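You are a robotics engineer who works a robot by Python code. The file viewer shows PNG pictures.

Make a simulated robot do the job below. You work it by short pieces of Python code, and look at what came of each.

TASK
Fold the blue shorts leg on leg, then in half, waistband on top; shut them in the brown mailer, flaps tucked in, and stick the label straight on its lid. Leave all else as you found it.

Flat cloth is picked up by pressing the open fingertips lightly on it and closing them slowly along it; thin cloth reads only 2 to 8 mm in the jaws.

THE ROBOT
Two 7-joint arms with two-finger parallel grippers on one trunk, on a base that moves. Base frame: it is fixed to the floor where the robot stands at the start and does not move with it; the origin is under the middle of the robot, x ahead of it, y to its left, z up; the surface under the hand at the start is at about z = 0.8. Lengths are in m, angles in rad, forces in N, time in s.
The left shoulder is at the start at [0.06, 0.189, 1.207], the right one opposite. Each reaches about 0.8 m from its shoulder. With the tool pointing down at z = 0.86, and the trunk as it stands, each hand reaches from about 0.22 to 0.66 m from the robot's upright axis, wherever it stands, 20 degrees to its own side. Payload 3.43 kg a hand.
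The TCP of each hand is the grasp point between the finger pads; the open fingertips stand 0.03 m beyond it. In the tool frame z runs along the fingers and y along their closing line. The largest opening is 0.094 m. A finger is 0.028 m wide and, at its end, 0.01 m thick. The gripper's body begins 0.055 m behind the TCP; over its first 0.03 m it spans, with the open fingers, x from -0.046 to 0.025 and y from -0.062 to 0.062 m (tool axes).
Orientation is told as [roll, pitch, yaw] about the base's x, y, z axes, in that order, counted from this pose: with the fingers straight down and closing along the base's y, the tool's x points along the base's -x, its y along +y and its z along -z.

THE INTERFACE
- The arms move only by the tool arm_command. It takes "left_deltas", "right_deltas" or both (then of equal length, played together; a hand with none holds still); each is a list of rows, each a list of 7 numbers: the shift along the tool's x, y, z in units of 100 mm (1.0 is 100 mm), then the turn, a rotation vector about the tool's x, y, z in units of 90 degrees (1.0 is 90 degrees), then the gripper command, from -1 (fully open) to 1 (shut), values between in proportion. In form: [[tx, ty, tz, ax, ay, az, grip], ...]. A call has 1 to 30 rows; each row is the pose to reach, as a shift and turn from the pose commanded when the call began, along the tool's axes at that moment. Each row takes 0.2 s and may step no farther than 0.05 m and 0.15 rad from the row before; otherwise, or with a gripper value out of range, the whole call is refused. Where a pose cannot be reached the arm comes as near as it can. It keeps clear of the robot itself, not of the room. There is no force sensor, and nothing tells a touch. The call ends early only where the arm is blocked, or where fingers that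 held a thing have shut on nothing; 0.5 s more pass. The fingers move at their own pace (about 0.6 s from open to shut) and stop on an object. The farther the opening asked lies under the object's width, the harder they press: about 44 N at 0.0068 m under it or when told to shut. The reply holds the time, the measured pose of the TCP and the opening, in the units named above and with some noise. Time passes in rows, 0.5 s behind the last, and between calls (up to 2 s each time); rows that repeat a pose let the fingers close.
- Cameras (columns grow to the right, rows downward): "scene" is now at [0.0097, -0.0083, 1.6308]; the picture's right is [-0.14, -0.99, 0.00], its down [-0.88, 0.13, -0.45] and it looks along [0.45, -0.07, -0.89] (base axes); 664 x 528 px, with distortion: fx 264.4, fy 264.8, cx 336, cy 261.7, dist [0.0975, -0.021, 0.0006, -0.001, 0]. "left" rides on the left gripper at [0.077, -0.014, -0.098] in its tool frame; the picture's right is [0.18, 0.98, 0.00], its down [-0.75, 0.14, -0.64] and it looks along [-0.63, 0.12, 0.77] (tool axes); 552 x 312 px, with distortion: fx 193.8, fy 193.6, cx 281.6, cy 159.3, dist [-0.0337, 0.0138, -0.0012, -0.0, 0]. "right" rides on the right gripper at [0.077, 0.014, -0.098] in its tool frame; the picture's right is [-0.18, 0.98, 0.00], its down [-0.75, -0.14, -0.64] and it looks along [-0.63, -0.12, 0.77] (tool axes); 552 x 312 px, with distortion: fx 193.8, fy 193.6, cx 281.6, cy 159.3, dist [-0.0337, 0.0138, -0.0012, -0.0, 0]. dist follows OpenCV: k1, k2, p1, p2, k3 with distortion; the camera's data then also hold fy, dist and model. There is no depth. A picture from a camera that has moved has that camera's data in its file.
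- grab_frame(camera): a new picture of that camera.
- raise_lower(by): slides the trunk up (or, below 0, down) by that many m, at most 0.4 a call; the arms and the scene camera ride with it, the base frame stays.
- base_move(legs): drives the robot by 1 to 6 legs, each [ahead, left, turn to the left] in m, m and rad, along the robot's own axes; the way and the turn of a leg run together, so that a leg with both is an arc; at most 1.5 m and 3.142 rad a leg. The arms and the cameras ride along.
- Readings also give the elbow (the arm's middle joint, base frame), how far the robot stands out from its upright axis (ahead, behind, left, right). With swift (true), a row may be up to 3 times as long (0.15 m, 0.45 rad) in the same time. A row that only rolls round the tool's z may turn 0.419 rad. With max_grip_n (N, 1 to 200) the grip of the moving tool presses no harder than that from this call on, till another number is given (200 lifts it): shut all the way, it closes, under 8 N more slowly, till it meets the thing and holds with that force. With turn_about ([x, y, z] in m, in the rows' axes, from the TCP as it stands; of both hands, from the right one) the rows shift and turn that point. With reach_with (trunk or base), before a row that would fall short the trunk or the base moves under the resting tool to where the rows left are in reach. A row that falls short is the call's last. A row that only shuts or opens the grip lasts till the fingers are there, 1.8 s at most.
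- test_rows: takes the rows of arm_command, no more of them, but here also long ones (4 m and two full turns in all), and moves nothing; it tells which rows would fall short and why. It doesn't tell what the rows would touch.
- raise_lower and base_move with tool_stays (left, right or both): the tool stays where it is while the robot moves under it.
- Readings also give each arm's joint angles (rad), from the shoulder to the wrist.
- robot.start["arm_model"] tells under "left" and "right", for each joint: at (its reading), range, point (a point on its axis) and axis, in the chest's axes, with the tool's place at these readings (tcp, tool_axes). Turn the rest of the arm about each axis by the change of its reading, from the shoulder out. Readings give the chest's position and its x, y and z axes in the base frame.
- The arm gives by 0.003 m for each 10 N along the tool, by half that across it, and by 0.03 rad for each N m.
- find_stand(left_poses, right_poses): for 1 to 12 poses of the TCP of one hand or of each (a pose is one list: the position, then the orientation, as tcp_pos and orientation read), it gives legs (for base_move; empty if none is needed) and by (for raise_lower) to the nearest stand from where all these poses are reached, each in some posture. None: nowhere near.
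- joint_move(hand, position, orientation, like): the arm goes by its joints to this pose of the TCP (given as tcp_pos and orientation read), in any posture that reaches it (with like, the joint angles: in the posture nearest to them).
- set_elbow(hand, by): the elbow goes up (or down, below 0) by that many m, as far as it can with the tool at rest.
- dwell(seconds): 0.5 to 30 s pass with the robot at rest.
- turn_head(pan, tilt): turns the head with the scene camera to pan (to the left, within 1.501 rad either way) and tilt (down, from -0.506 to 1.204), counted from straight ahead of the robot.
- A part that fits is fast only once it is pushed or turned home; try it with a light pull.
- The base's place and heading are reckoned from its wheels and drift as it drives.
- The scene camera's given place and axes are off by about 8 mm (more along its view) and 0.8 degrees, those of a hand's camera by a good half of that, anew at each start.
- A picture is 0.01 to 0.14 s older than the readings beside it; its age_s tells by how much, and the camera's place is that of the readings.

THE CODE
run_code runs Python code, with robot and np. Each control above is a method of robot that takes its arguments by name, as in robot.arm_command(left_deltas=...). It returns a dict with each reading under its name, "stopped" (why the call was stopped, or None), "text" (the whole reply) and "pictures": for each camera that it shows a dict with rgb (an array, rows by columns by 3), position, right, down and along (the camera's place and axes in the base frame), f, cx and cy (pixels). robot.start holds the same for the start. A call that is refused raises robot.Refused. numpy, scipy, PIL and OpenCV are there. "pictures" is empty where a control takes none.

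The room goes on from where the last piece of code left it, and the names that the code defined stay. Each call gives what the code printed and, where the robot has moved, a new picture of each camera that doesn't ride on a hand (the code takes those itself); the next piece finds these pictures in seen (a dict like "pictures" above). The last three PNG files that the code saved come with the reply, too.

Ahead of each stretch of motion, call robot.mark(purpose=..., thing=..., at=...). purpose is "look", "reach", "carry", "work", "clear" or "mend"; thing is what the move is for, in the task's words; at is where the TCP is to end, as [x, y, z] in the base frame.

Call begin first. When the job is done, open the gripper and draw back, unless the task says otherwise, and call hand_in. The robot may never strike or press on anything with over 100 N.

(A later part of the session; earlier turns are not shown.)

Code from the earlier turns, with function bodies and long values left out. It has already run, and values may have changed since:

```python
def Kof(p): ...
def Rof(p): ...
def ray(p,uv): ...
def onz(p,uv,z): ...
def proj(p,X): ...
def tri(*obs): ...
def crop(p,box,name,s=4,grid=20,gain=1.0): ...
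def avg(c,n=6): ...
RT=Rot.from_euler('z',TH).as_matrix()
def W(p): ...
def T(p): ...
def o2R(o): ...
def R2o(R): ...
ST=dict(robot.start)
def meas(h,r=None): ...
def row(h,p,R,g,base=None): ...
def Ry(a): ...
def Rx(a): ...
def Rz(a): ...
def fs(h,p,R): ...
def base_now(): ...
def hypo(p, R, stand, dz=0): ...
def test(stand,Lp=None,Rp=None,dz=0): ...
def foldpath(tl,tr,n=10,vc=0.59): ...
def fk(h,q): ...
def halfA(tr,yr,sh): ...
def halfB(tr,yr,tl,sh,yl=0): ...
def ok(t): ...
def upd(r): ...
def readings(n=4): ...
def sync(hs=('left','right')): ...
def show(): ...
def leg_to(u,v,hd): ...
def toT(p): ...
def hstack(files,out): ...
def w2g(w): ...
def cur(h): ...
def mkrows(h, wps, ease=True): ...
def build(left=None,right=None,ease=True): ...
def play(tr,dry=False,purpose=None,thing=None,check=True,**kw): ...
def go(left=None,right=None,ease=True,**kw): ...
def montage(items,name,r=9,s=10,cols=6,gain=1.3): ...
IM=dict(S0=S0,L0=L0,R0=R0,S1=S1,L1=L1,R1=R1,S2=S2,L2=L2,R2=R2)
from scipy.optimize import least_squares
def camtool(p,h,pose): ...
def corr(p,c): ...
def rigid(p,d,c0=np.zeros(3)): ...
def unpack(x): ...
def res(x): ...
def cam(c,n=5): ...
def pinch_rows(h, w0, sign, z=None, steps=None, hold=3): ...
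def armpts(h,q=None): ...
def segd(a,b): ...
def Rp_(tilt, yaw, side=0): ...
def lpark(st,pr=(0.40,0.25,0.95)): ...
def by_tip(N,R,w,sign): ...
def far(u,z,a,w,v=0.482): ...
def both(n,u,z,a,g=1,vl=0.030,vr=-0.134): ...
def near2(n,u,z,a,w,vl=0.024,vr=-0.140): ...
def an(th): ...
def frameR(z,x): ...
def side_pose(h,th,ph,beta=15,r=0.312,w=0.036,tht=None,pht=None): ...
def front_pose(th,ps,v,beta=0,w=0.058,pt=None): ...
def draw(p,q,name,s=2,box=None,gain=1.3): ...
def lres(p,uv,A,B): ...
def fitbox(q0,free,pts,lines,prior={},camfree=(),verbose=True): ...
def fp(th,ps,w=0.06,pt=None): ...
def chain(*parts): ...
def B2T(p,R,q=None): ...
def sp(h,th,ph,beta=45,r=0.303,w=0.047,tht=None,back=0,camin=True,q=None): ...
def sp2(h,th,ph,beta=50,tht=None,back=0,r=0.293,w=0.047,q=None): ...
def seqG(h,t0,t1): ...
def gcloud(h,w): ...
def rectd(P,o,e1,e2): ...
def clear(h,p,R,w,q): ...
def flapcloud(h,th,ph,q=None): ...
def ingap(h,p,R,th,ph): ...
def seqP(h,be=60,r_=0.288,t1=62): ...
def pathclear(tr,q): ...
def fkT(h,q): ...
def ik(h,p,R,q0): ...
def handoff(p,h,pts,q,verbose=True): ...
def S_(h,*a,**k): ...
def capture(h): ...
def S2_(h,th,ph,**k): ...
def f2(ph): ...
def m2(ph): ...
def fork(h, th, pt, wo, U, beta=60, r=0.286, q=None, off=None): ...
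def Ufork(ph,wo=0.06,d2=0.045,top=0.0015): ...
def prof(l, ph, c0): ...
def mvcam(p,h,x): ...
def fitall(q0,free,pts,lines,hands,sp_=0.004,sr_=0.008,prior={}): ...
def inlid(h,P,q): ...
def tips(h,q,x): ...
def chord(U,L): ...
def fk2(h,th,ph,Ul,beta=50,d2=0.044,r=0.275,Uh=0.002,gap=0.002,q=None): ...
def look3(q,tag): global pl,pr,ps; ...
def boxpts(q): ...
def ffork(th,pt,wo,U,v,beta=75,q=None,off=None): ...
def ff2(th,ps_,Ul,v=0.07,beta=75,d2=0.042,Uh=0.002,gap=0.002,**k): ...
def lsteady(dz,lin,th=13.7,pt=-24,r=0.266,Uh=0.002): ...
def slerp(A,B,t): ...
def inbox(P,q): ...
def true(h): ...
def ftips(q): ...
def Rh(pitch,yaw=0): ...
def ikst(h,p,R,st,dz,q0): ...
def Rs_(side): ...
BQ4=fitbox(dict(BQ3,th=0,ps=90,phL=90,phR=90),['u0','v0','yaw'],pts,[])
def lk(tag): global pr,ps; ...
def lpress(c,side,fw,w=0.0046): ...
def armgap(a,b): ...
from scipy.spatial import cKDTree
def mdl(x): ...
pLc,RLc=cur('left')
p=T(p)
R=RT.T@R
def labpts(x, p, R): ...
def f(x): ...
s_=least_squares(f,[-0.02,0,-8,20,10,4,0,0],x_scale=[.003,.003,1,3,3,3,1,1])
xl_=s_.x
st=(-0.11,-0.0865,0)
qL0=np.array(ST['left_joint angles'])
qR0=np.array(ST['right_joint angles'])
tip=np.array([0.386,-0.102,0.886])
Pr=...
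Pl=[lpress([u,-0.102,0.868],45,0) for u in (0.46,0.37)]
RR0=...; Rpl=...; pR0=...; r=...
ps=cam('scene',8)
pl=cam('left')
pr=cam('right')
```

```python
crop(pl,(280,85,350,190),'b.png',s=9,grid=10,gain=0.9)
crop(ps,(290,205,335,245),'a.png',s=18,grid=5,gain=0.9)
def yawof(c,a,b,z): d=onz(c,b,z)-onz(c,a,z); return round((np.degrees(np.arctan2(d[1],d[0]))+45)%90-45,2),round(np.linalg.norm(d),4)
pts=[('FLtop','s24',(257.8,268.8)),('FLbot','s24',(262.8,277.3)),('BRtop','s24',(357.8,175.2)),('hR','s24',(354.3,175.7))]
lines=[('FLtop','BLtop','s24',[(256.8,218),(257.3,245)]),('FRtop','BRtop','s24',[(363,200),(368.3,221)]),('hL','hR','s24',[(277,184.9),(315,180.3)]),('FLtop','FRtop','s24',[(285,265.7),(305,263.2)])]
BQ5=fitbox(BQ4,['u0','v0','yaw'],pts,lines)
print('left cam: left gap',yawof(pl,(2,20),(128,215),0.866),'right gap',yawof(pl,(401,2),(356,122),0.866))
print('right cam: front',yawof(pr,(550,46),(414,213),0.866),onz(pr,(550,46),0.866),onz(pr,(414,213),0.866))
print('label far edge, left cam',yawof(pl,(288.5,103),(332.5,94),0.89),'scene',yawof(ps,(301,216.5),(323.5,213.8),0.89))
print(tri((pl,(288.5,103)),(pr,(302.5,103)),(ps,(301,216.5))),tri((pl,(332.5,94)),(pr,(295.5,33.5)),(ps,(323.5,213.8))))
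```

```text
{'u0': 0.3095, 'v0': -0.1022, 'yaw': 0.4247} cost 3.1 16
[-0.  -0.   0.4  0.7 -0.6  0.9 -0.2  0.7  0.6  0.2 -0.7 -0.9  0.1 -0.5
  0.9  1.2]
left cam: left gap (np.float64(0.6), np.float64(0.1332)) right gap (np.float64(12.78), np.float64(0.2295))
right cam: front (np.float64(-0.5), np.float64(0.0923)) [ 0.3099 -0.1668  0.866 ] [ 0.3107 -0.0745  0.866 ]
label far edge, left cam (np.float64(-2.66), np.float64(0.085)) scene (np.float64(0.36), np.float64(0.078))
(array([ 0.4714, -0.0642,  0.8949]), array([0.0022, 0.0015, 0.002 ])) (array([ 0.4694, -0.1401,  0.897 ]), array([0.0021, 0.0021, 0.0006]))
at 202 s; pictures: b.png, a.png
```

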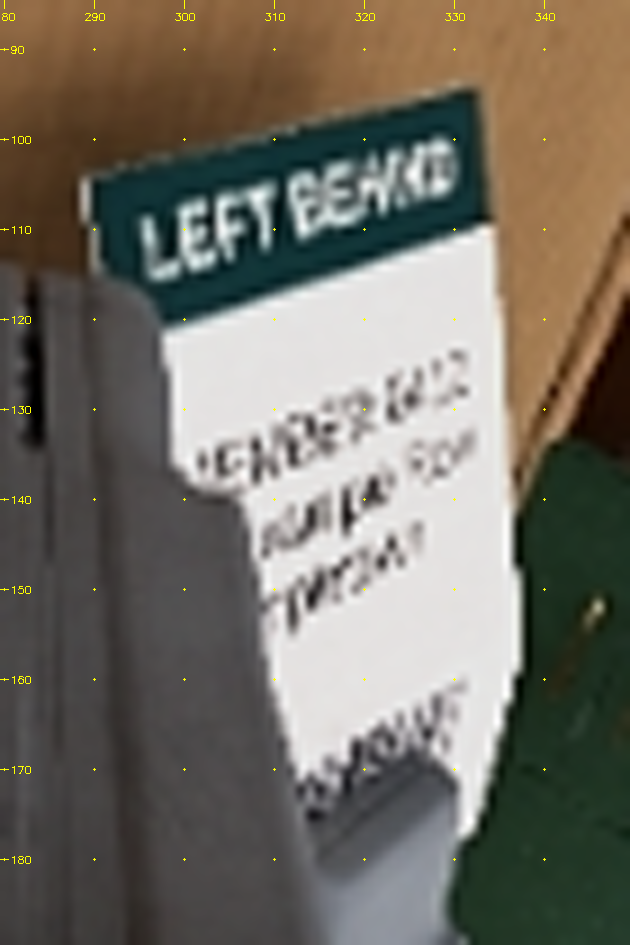

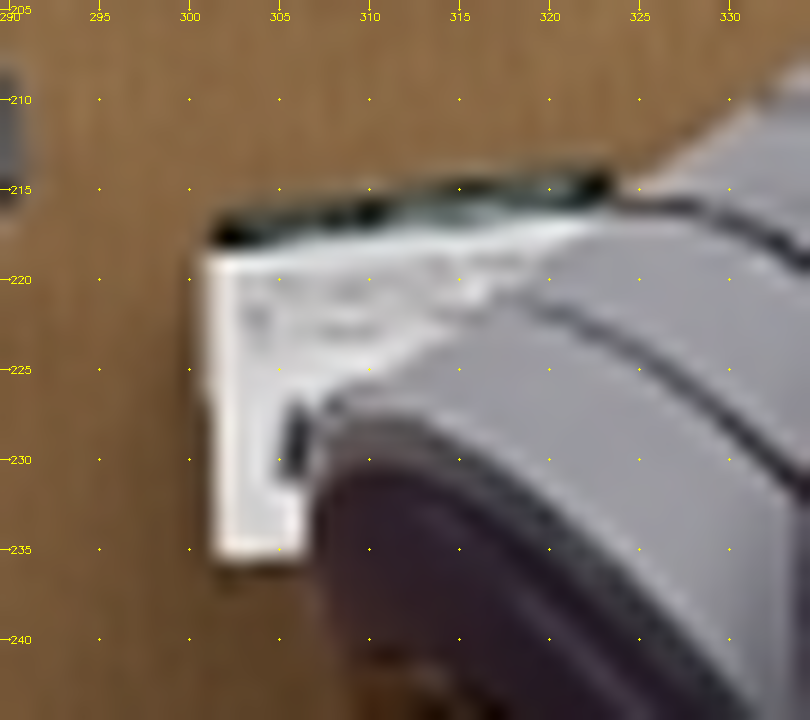

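```python
Rpl=Rz(0.7)@Ry(9)@Rh(1,8)
tp=lambda u,z: np.array([u,-0.0985,z])-0.03*Rpl[:,2]
print(clear('right',tp(0.383,0.887),Rpl,0.0045,BQ5))
pw,Rw=lpress([0.442,-0.098,0.893],45,0,0)
print(pw+Rw@[0,-0.01,0.03])
pw=pw+[0.455-pw[0],0,0]
r=go(right=[(4,tp(0.390,0.906),Rpl,1.0),(5,tp(0.383,0.888),Rpl,1.0)],left=[(4,cur('left')[0]+[0,-0.02,0],Rw,1.0),(6,pw,Rw,1.0)],purpose='carry',thing='label'); show()
ps=cam('scene',8);pl=cam('left');pr=cam('right'); pl['tcp']=T(meas('left')[0]);pr['tcp']=T(meas('right')[0]); IM.update(s25=ps,l25=pl,r25=pr)
crop(ps,(240,160,400,300),'a.png',s=6,grid=10,gain=1.0);crop(pl,(160,40,420,220),'b.png',s=4,grid=20,gain=1.0);crop(pr,(200,0,460,220),'c.png',s=4,grid=20,gain=1.2)
```

```text
{'frontflap': 12, 'lid': 5, 'front': 12, 'lw': 160, 'rw': 87, 'table': 45}
[ 0.456 -0.098  0.893]
left T [ 0.4545 -0.0837  0.9214] rpy [ 44.9   0.  179.8] w 0.0 err mm [-0.5  0.2  0.1] deg [ 0.1 -0.  -0.2] q [-0.09  1.1   0.44  0.9  -2.11 -0.96 -0.65]
right T [ 0.3532 -0.1033  0.8928] rpy [-80.2  -1.   98.5] w 0.0043 err mm [-0.6 -0.3 -0.4] deg [-0.3 -0.1 -0.1] q [-0.6   0.85  1.25  1.15  0.44 -1.5  -1.51]
stand [-0.1064 -0.0849] -0.2 chest z 1.2059 t 204.3 stopped None
at 204 s; pictures: scene, a.png, b.png, c.png
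```

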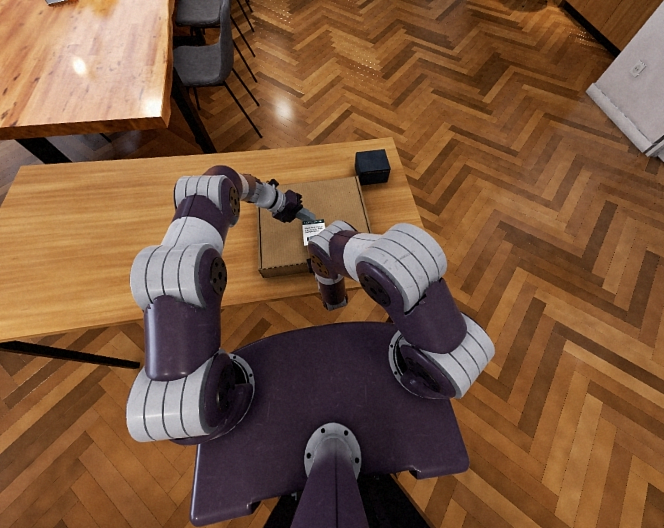

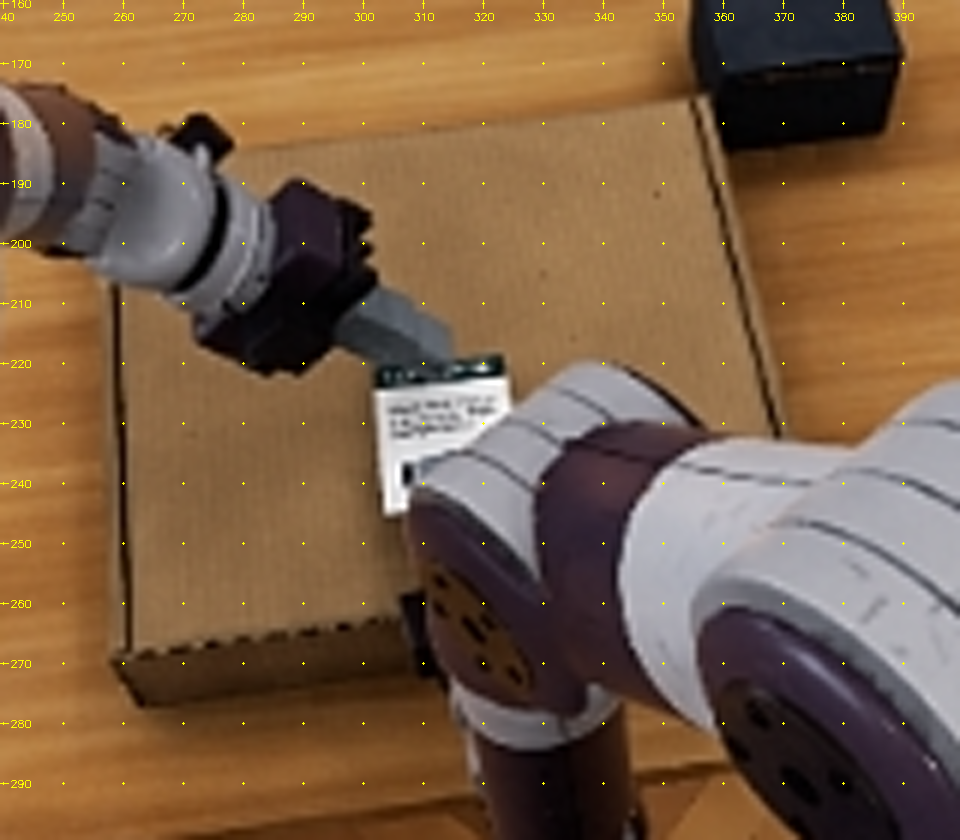

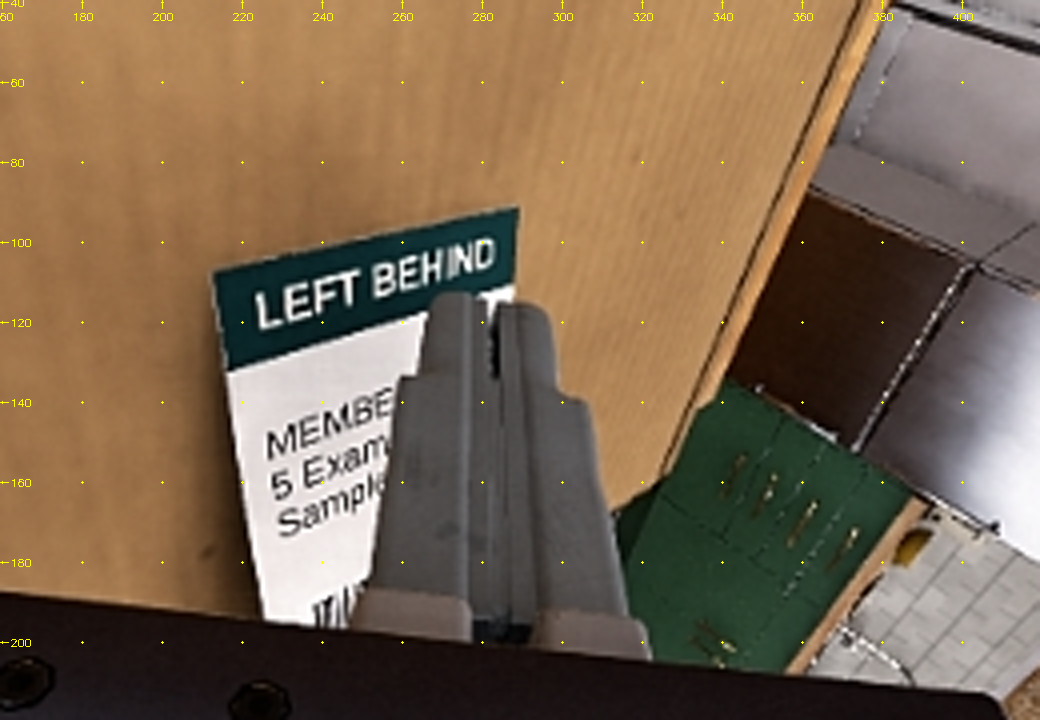

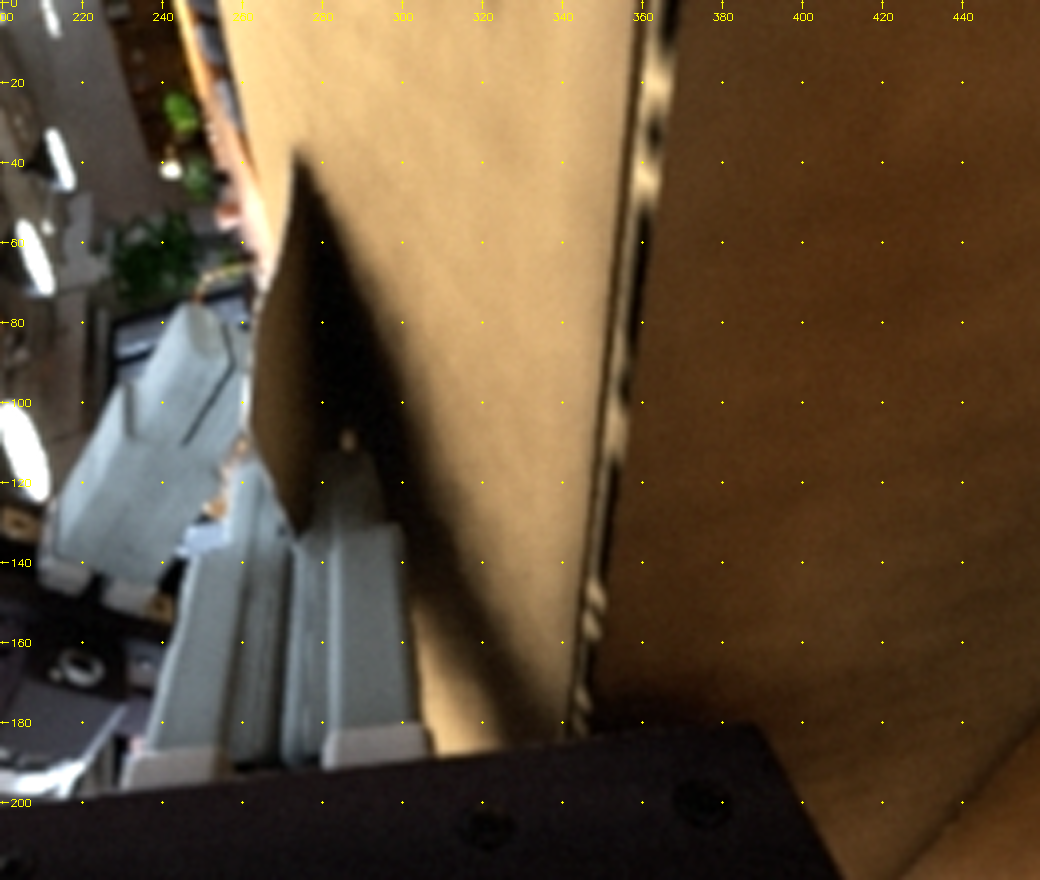

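```python
for z in (0.868,0.872):
    print(z,'left cam far edge',onz(pl,(212.5,107),z).round(4),onz(pl,(289.3,91),z).round(4),yawof(pl,(212.5,107),(289.3,91),z))
print('scene',onz(ps,(301.8,220.8),0.867),onz(ps,(323.3,218.3),0.867),yawof(ps,(301.8,220.8),(323.3,218.3),0.867),'NL',onz(ps,(303.6,245.3),0.894))
p,R=meas('left');p=T(p);R=RT.T@R
print([proj(ps,p+R@np.array([x,y,0.03]))[0].round(1) for x in (-0.014,0.014) for y in (-0.012,0.012)])
crop(ps,(290,205,335,250),'a.png',s=18,grid=5,gain=1.0)
```

```text
0.868 left cam far edge [ 0.466 -0.07   0.868] [ 0.4656 -0.1491  0.868 ] (np.float64(-0.26), np.float64(0.0791))
0.872 left cam far edge [ 0.4683 -0.0678  0.872 ] [ 0.4679 -0.1441  0.872 ] (np.float64(-0.26), np.float64(0.0764))
scene [ 0.4734 -0.0623  0.867 ] [ 0.4734 -0.1384  0.867 ] (np.float64(-0.01), np.float64(0.0761)) NL [ 0.3561 -0.0604  0.894 ]
[array([311.9, 223.1]), array([316.6, 219.5]), array([311. , 216.5]), array([315.6, 212.8])]
at 204 s; pictures: a.png
```

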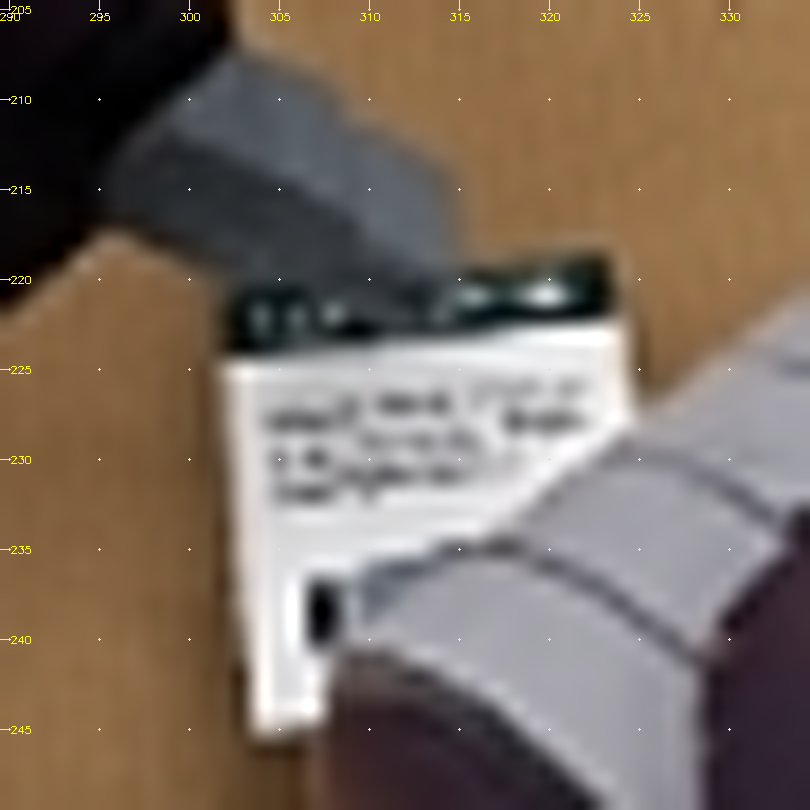

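```python
def dab(u,z,v=-0.108): return np.array([u,v,z])-Rw@np.array([0,-0.01,0.03])
Rpl=Rz(0.7)@Rpl; pR0=np.array([0.384,-0.1,0.8865])-0.03*Rpl[:,2]
r=go(left=[(3,dab(0.451,0.878),Rw,1.0),(4,dab(0.451,0.865),Rw,1.0)],right=[(3,pR0,Rpl,1.0)],purpose='work',thing='label'); show()
ps=cam('scene',8);pl=cam('left');pr=cam('right'); pl['tcp']=T(meas('left')[0]);pr['tcp']=T(meas('right')[0]); IM.update(s26=ps,l26=pl,r26=pr)
crop(ps,(240,160,400,300),'a.png',s=6,grid=10,gain=1.0);crop(pl,(160,40,420,220),'b.png',s=4,grid=20,gain=1.0);crop(pr,(200,0,460,220),'c.png',s=4,grid=20,gain=1.4)
```

```text
left T [ 0.4505 -0.0941  0.8983] rpy [ 45.2   0.1 179.6] w 0.0 err mm [-0.5 -0.2  5. ] deg [-0.2 -0.  -0.4] q [-0.1   1.16  0.43  0.85 -2.08 -0.94 -0.67]
right T [ 0.3543 -0.1051  0.8912] rpy [-80.1  -1.3  99.4] w 0.0044 err mm [-0.6 -0.2 -0.5] deg [ 0.1 -0.   0.1] q [-0.58  0.86  1.25  1.14  0.4  -1.5  -1.5 ]
stand [-0.1064 -0.0849] -0.2 chest z 1.2063 t 205.8 stopped None
at 206 s; pictures: scene, a.png, b.png, c.png
```

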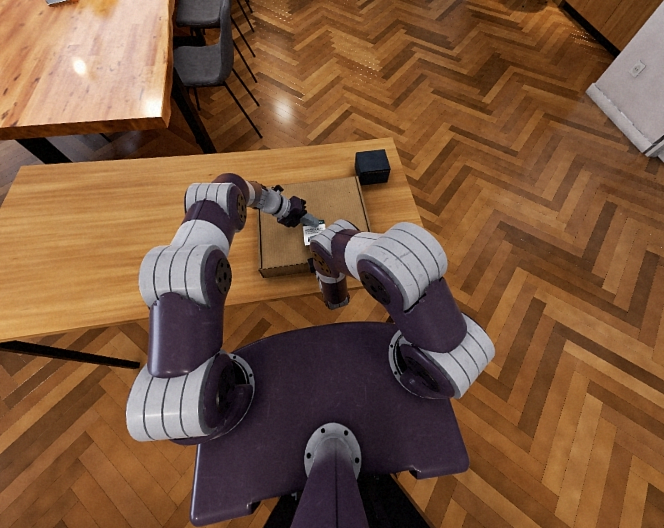

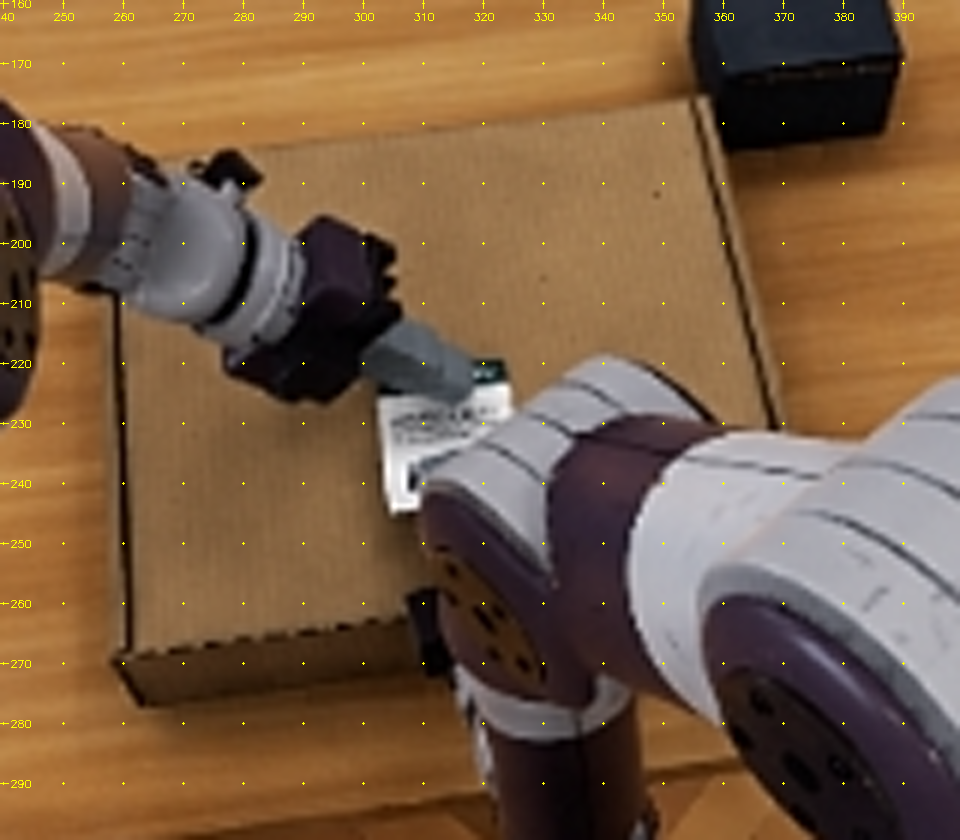

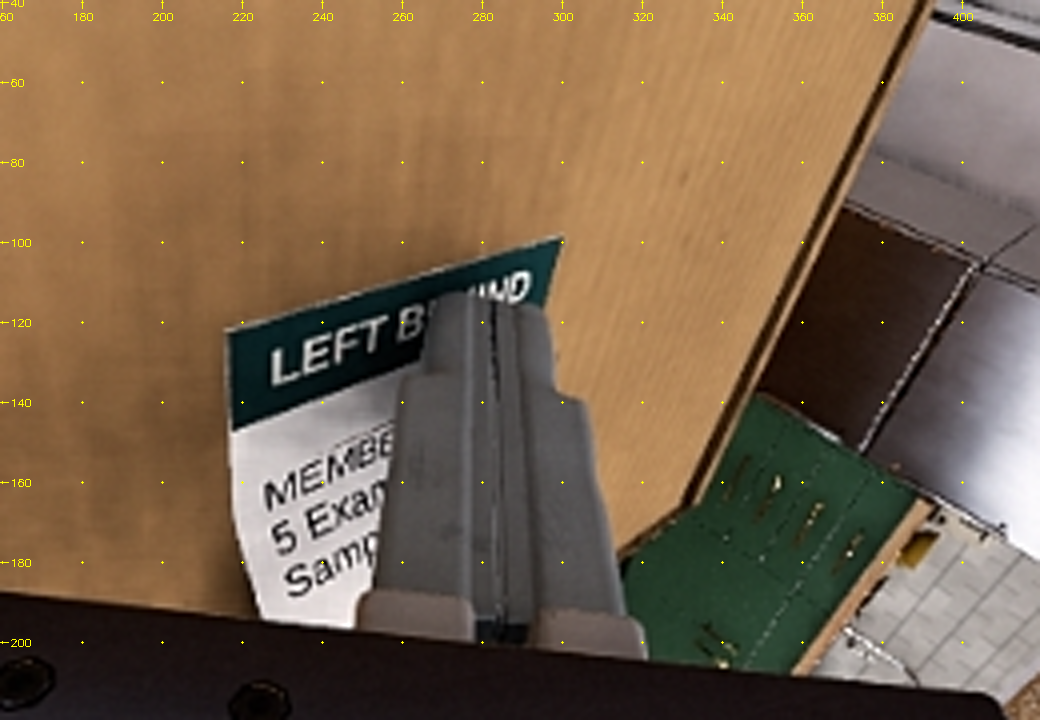

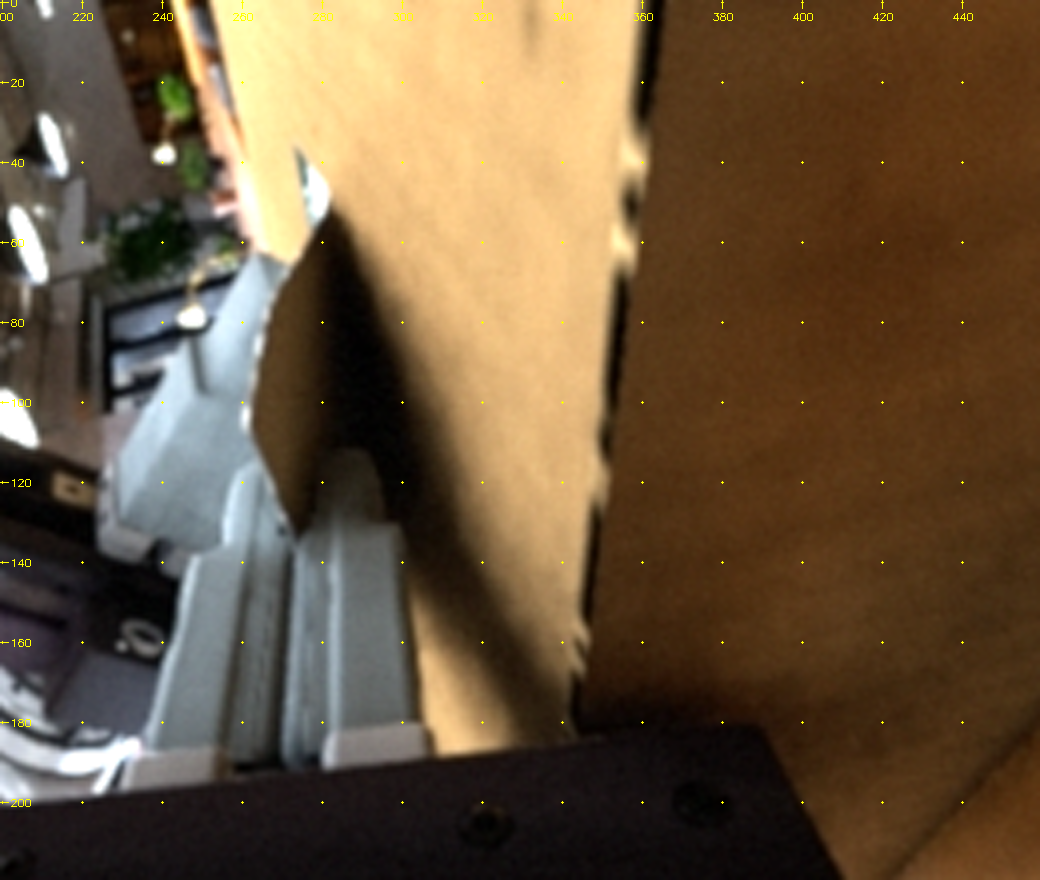

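```python
g=w2g(0.017)
r=go(right=[(3,pR0+[0,0,0.005],Rpl,g),(5,pR0+[-0.042,-0.002,0.007],Rpl,g)],purpose='clear',thing='label'); show()
ps=cam('scene',8);pl=cam('left');pr=cam('right'); pl['tcp']=T(meas('left')[0]);pr['tcp']=T(meas('right')[0]); IM.update(s27=ps,l27=pl,r27=pr)
crop(ps,(240,160,400,300),'a.png',s=6,grid=10,gain=1.0);crop(pl,(160,40,420,220),'b.png',s=4,grid=20,gain=1.0);crop(pr,(200,0,460,220),'c.png',s=4,grid=20,gain=1.2)
```

```text
left T [ 0.4505 -0.0941  0.8983] rpy [ 45.3   0.1 179.6] w 0.0 err mm [-0.5 -0.2  5. ] deg [-0.3  0.  -0.4] q [-0.1   1.17  0.43  0.85 -2.08 -0.94 -0.67]
right T [ 0.3123 -0.1069  0.8989] rpy [-80.1  -1.3  99.5] w 0.0173 err mm [-0.5  0.   0.2] deg [ 0.1 -0.   0.2] q [-0.68  0.79  1.32  1.23  0.5  -1.58 -1.45]
stand [-0.1064 -0.0849] -0.2 chest z 1.2059 t 207.9 stopped None
at 208 s; pictures: scene, a.png, b.png, c.png
```

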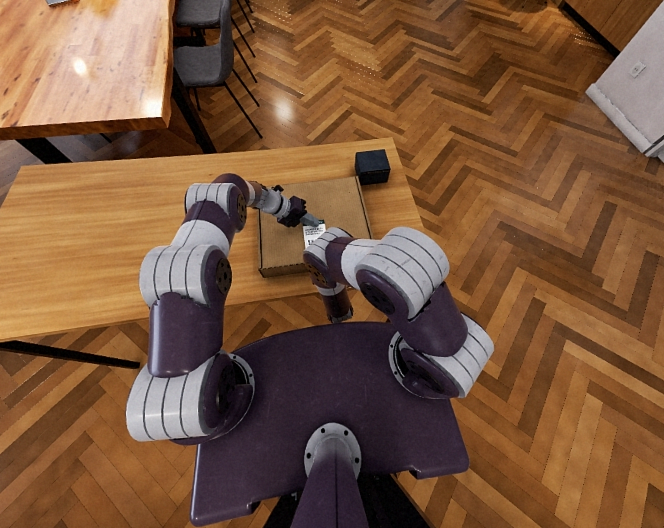

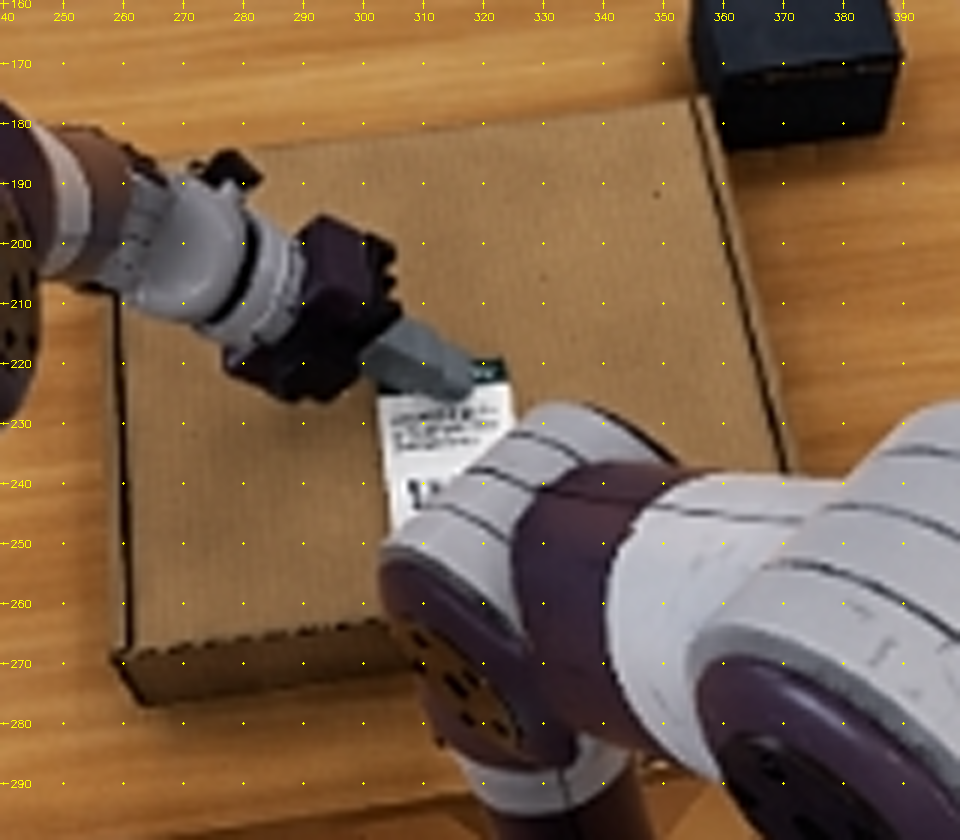

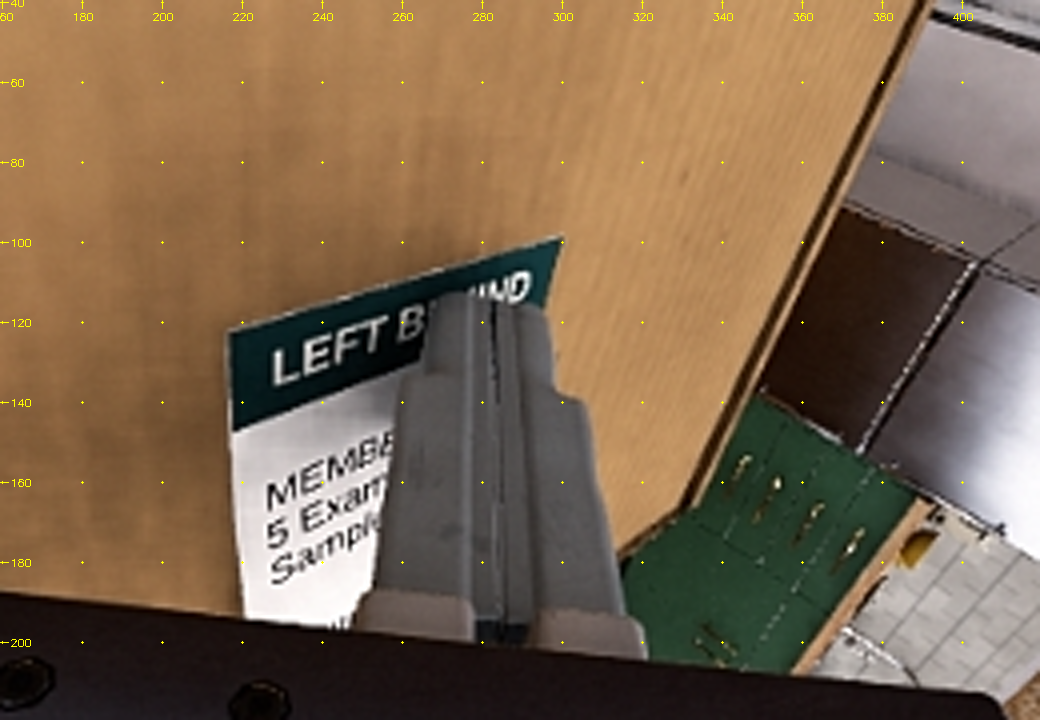

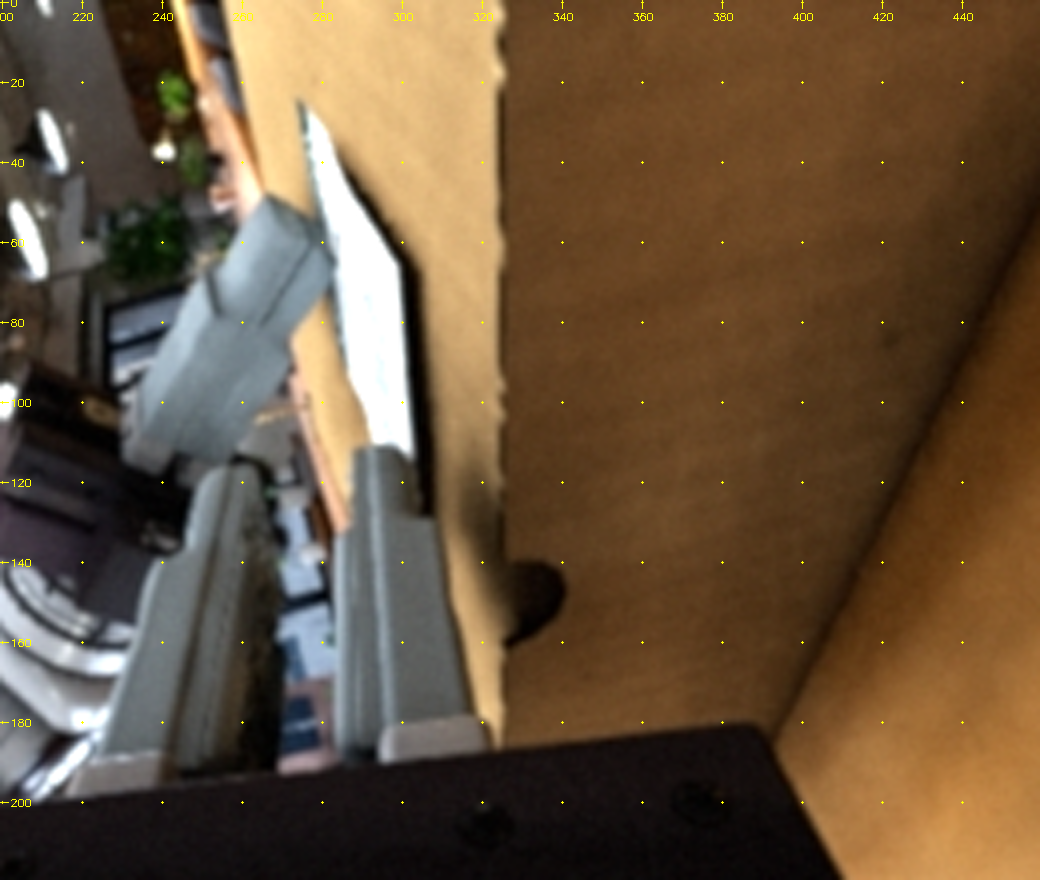

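```python
pR1,RR1=cur('right')
Lk=[(2,dab(0.450,0.881),Rw,1.0),(3,dab(0.409,0.884),Rw,1.0),(3,dab(0.407,0.8635),Rw,1.0),(2,dab(0.407,0.8635),Rw,1.0),(2,dab(0.406,0.881),Rw,1.0),(3,dab(0.369,0.884),Rw,1.0),(3,dab(0.367,0.8635),Rw,1.0),(1,dab(0.367,0.8635),Rw,1.0)]
Rk=[(3,pR1+[-0.003,-0.025,0.018],RR1,w2g(0.03)),(9,np.array([0.30,-0.30,0.96]),Rh(15,22),-1.0)]
tr=build(Lk,Rk)
print('hand gap',min(cKDTree(a[0]+gcloud('left',0.004)@a[1].T).query(b[0]+gcloud('right',(1-b[2])*.047)@b[1].T)[0].min() for a,b in zip(tr['left'],tr['right'])), clear('right',*tr['right'][-1][:2],0.094,BQ5), min(min(clear('right',b[0],b[1],(1-b[2])*.047,BQ5).values()) for b in tr['right']))
r=play(tr,purpose='work',thing='label'); show()
ps=cam('scene',8);pl=cam('left');pr=cam('right'); pl['tcp']=T(meas('left')[0]);pr['tcp']=T(meas('right')[0]); IM.update(s28=ps,l28=pl,r28=pr)
crop(ps,(240,160,400,300),'a.png',s=6,grid=10,gain=1.0);crop(pl,(160,0,420,220),'b.png',s=4,grid=20,gain=1.0);crop(pr,(0,0,552,312),'c.png',s=2,grid=20,gain=1.1)
```

```text
hand gap 0.06641427720758256 {'frontflap': 32, 'lid': 32, 'front': 32, 'lw': 376, 'rw': 32, 'table': 100} 7
left T [ 0.3671 -0.0949  0.8963] rpy [ 45.4   0.2 179.8] w 0.0 err mm [ 0.1 -1.1  4.5] deg [-0.4 -0.1 -0.2] q [-0.13  0.86  0.72  1.15 -1.84 -0.83 -1.  ]
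right T [ 0.3003 -0.2997  0.9605] rpy [-75.2   0.  111.8] w 0.0938 err mm [0.3 0.3 0.5] deg [ 0.  -0.2 -0.2] q [ 0.54  0.44  1.32  1.59 -0.89 -1.44 -1.74]
stand [-0.1064 -0.0849] -0.2 chest z 1.2057 t 212.7 stopped None
at 213 s; pictures: scene, a.png, b.png, c.png
```

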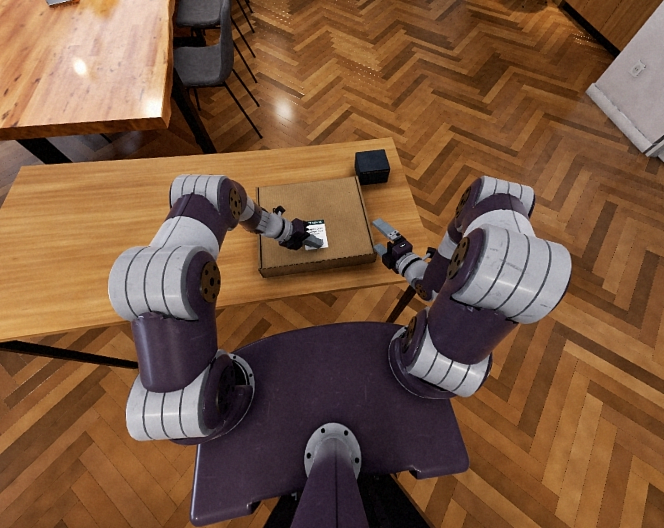

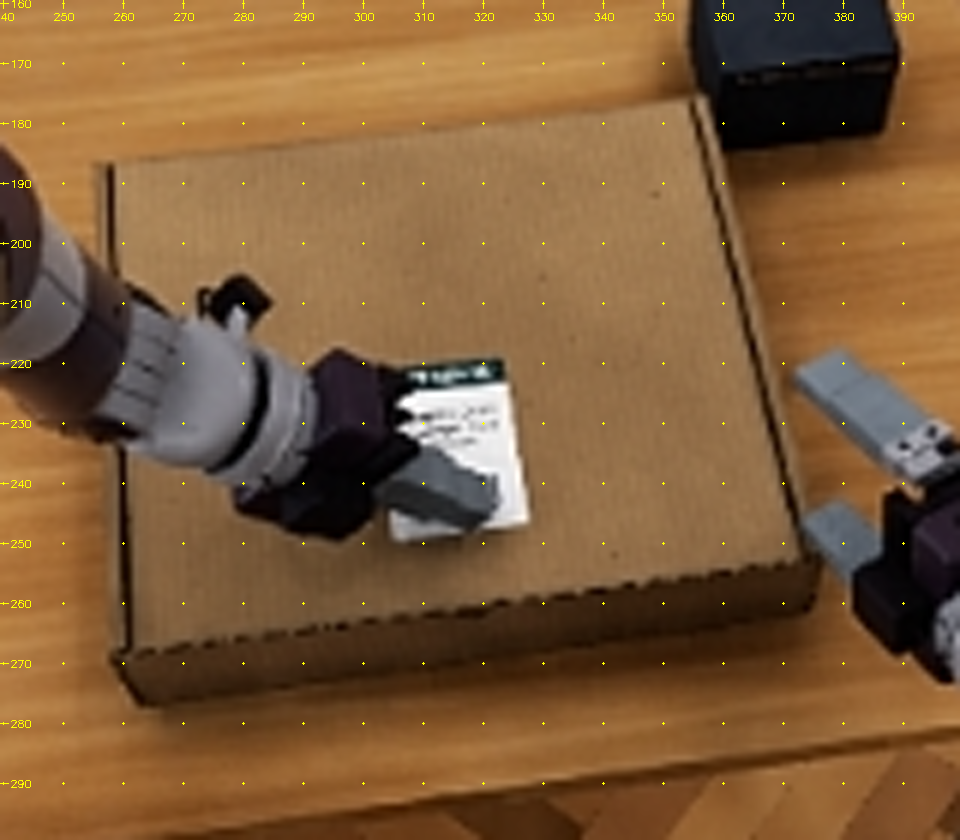

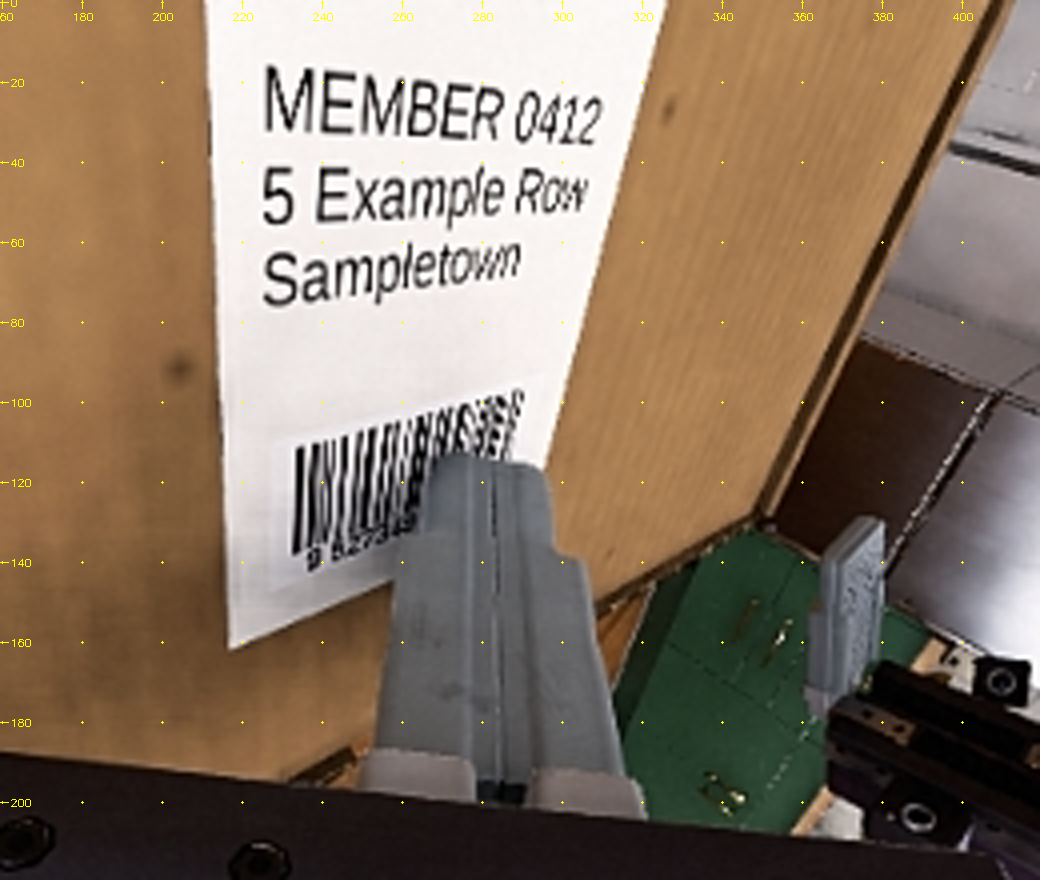

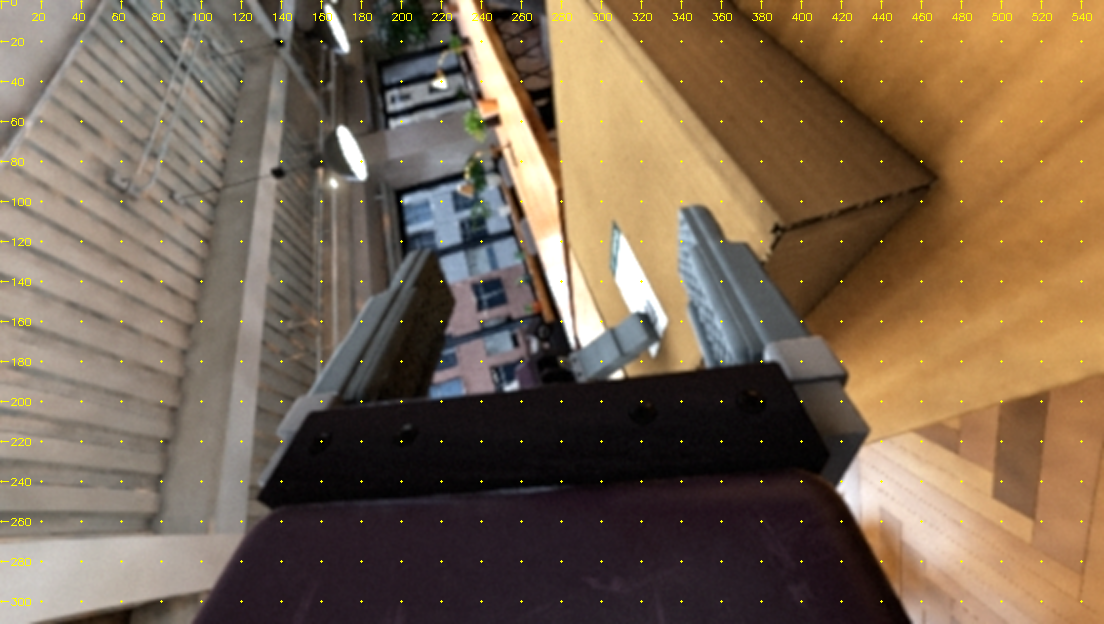

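```python
r=go(left=[(4,dab(0.367,0.905,-0.09),Rw,w2g(0.03))],purpose='clear',thing='label'); show()
ps=cam('scene',8);pl=cam('left',8);pr=cam('right',8); pl['tcp']=T(meas('left')[0]);pr['tcp']=T(meas('right')[0]); IM.update(s29=ps,l29=pl,r29=pr)
crop(pl,(140,0,440,220),'b.png',s=4,grid=20,gain=1.0);crop(pr,(270,80,410,200),'c.png',s=7,grid=20,gain=1.0)
```

```text
left T [ 0.367  -0.0768  0.9338] rpy [ 44.8   0.1 179.9] w 0.0301 err mm [-0.  -0.9  0.5] deg [ 0.1 -0.2 -0.1] q [-0.09  0.74  0.71  1.25 -1.91 -0.84 -0.96]
right T [ 0.3011 -0.2999  0.9599] rpy [-75.1  -0.1 111.7] w 0.0938 err mm [ 1.1  0.1 -0.1] deg [ 0.1 -0.1 -0.3] q [ 0.54  0.44  1.32  1.59 -0.89 -1.44 -1.74]
stand [-0.1064 -0.0849] -0.2 chest z 1.2058 t 213.9 stopped None
at 214 s; pictures: scene, b.png, c.png
```

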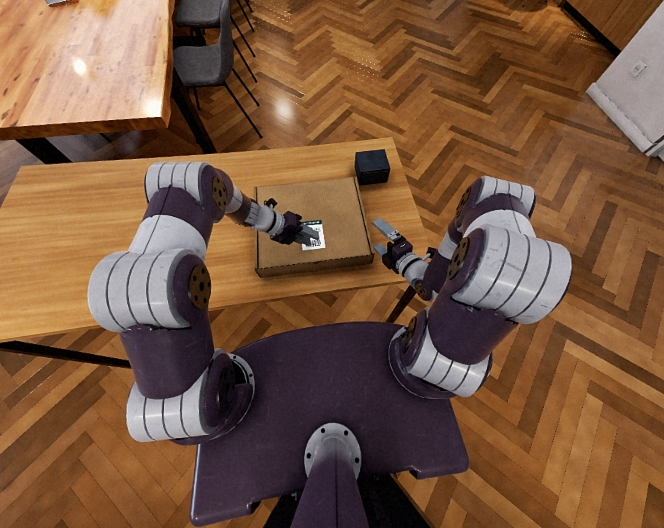

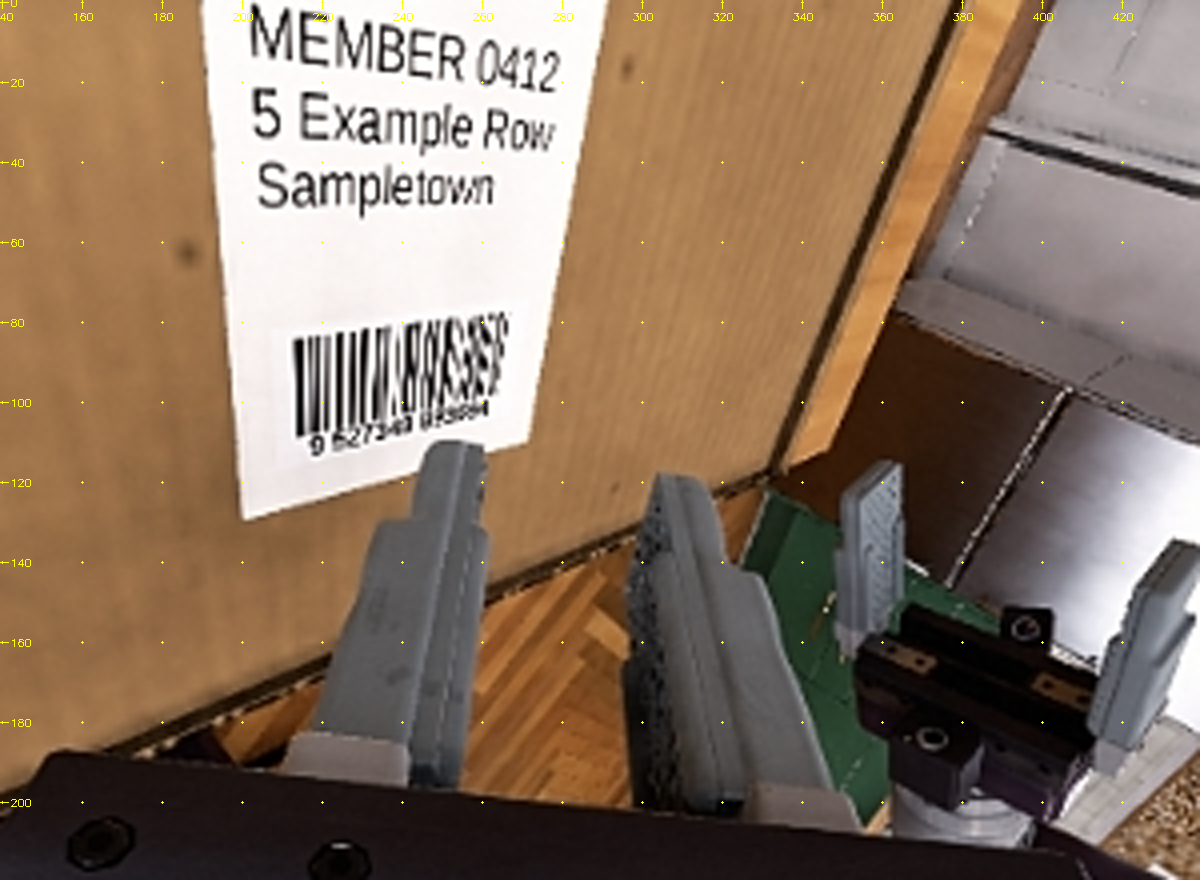

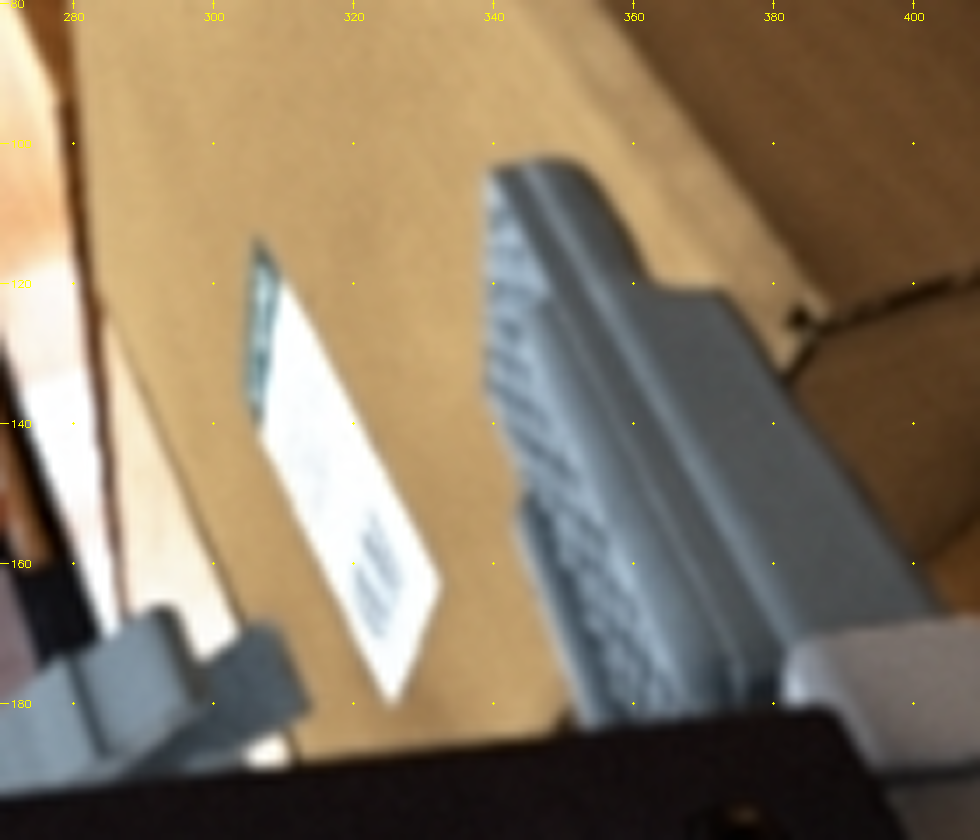

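```python
pL,RL=cur('left')
r=go(left=[(3,pL+[0,0.03,0.04],RL,w2g(0.05)),(9,np.array([0.36,0.22,1.02]),RL,-1.0)],purpose='clear',thing='brown mailer'); show()
ps=cam('scene',10);pl=cam('left',6);pr=cam('right',6); IM.update(s30=ps,l30=pl,r30=pr)
crop(ps,(240,140,400,290),'a.png',s=7,grid=10,gain=1.0);crop(pl,(0,0,552,312),'b.png',s=2,grid=0,gain=1.0);crop(pr,(200,0,552,230),'c.png',s=3,grid=0,gain=1.0)
```

```text
left T [0.3589 0.2203 1.0201] rpy [ 45.1   0.1 180. ] w 0.094 err mm [-1.1  0.3  0.1] deg [-0.1 -0.1 -0. ] q [ 0.57  0.77  0.48  1.14 -2.48 -1.32 -0.93]
right T [ 0.3008 -0.2992  0.9601] rpy [-75.1   0.  111.7] w 0.0938 err mm [0.8 0.8 0.1] deg [ 0.  -0.1 -0.3] q [ 0.54  0.44  1.32  1.59 -0.89 -1.44 -1.74]
stand [-0.1064 -0.0849] -0.2 chest z 1.2059 t 216.9 stopped None
at 217 s; pictures: scene, a.png, b.png, c.png
```

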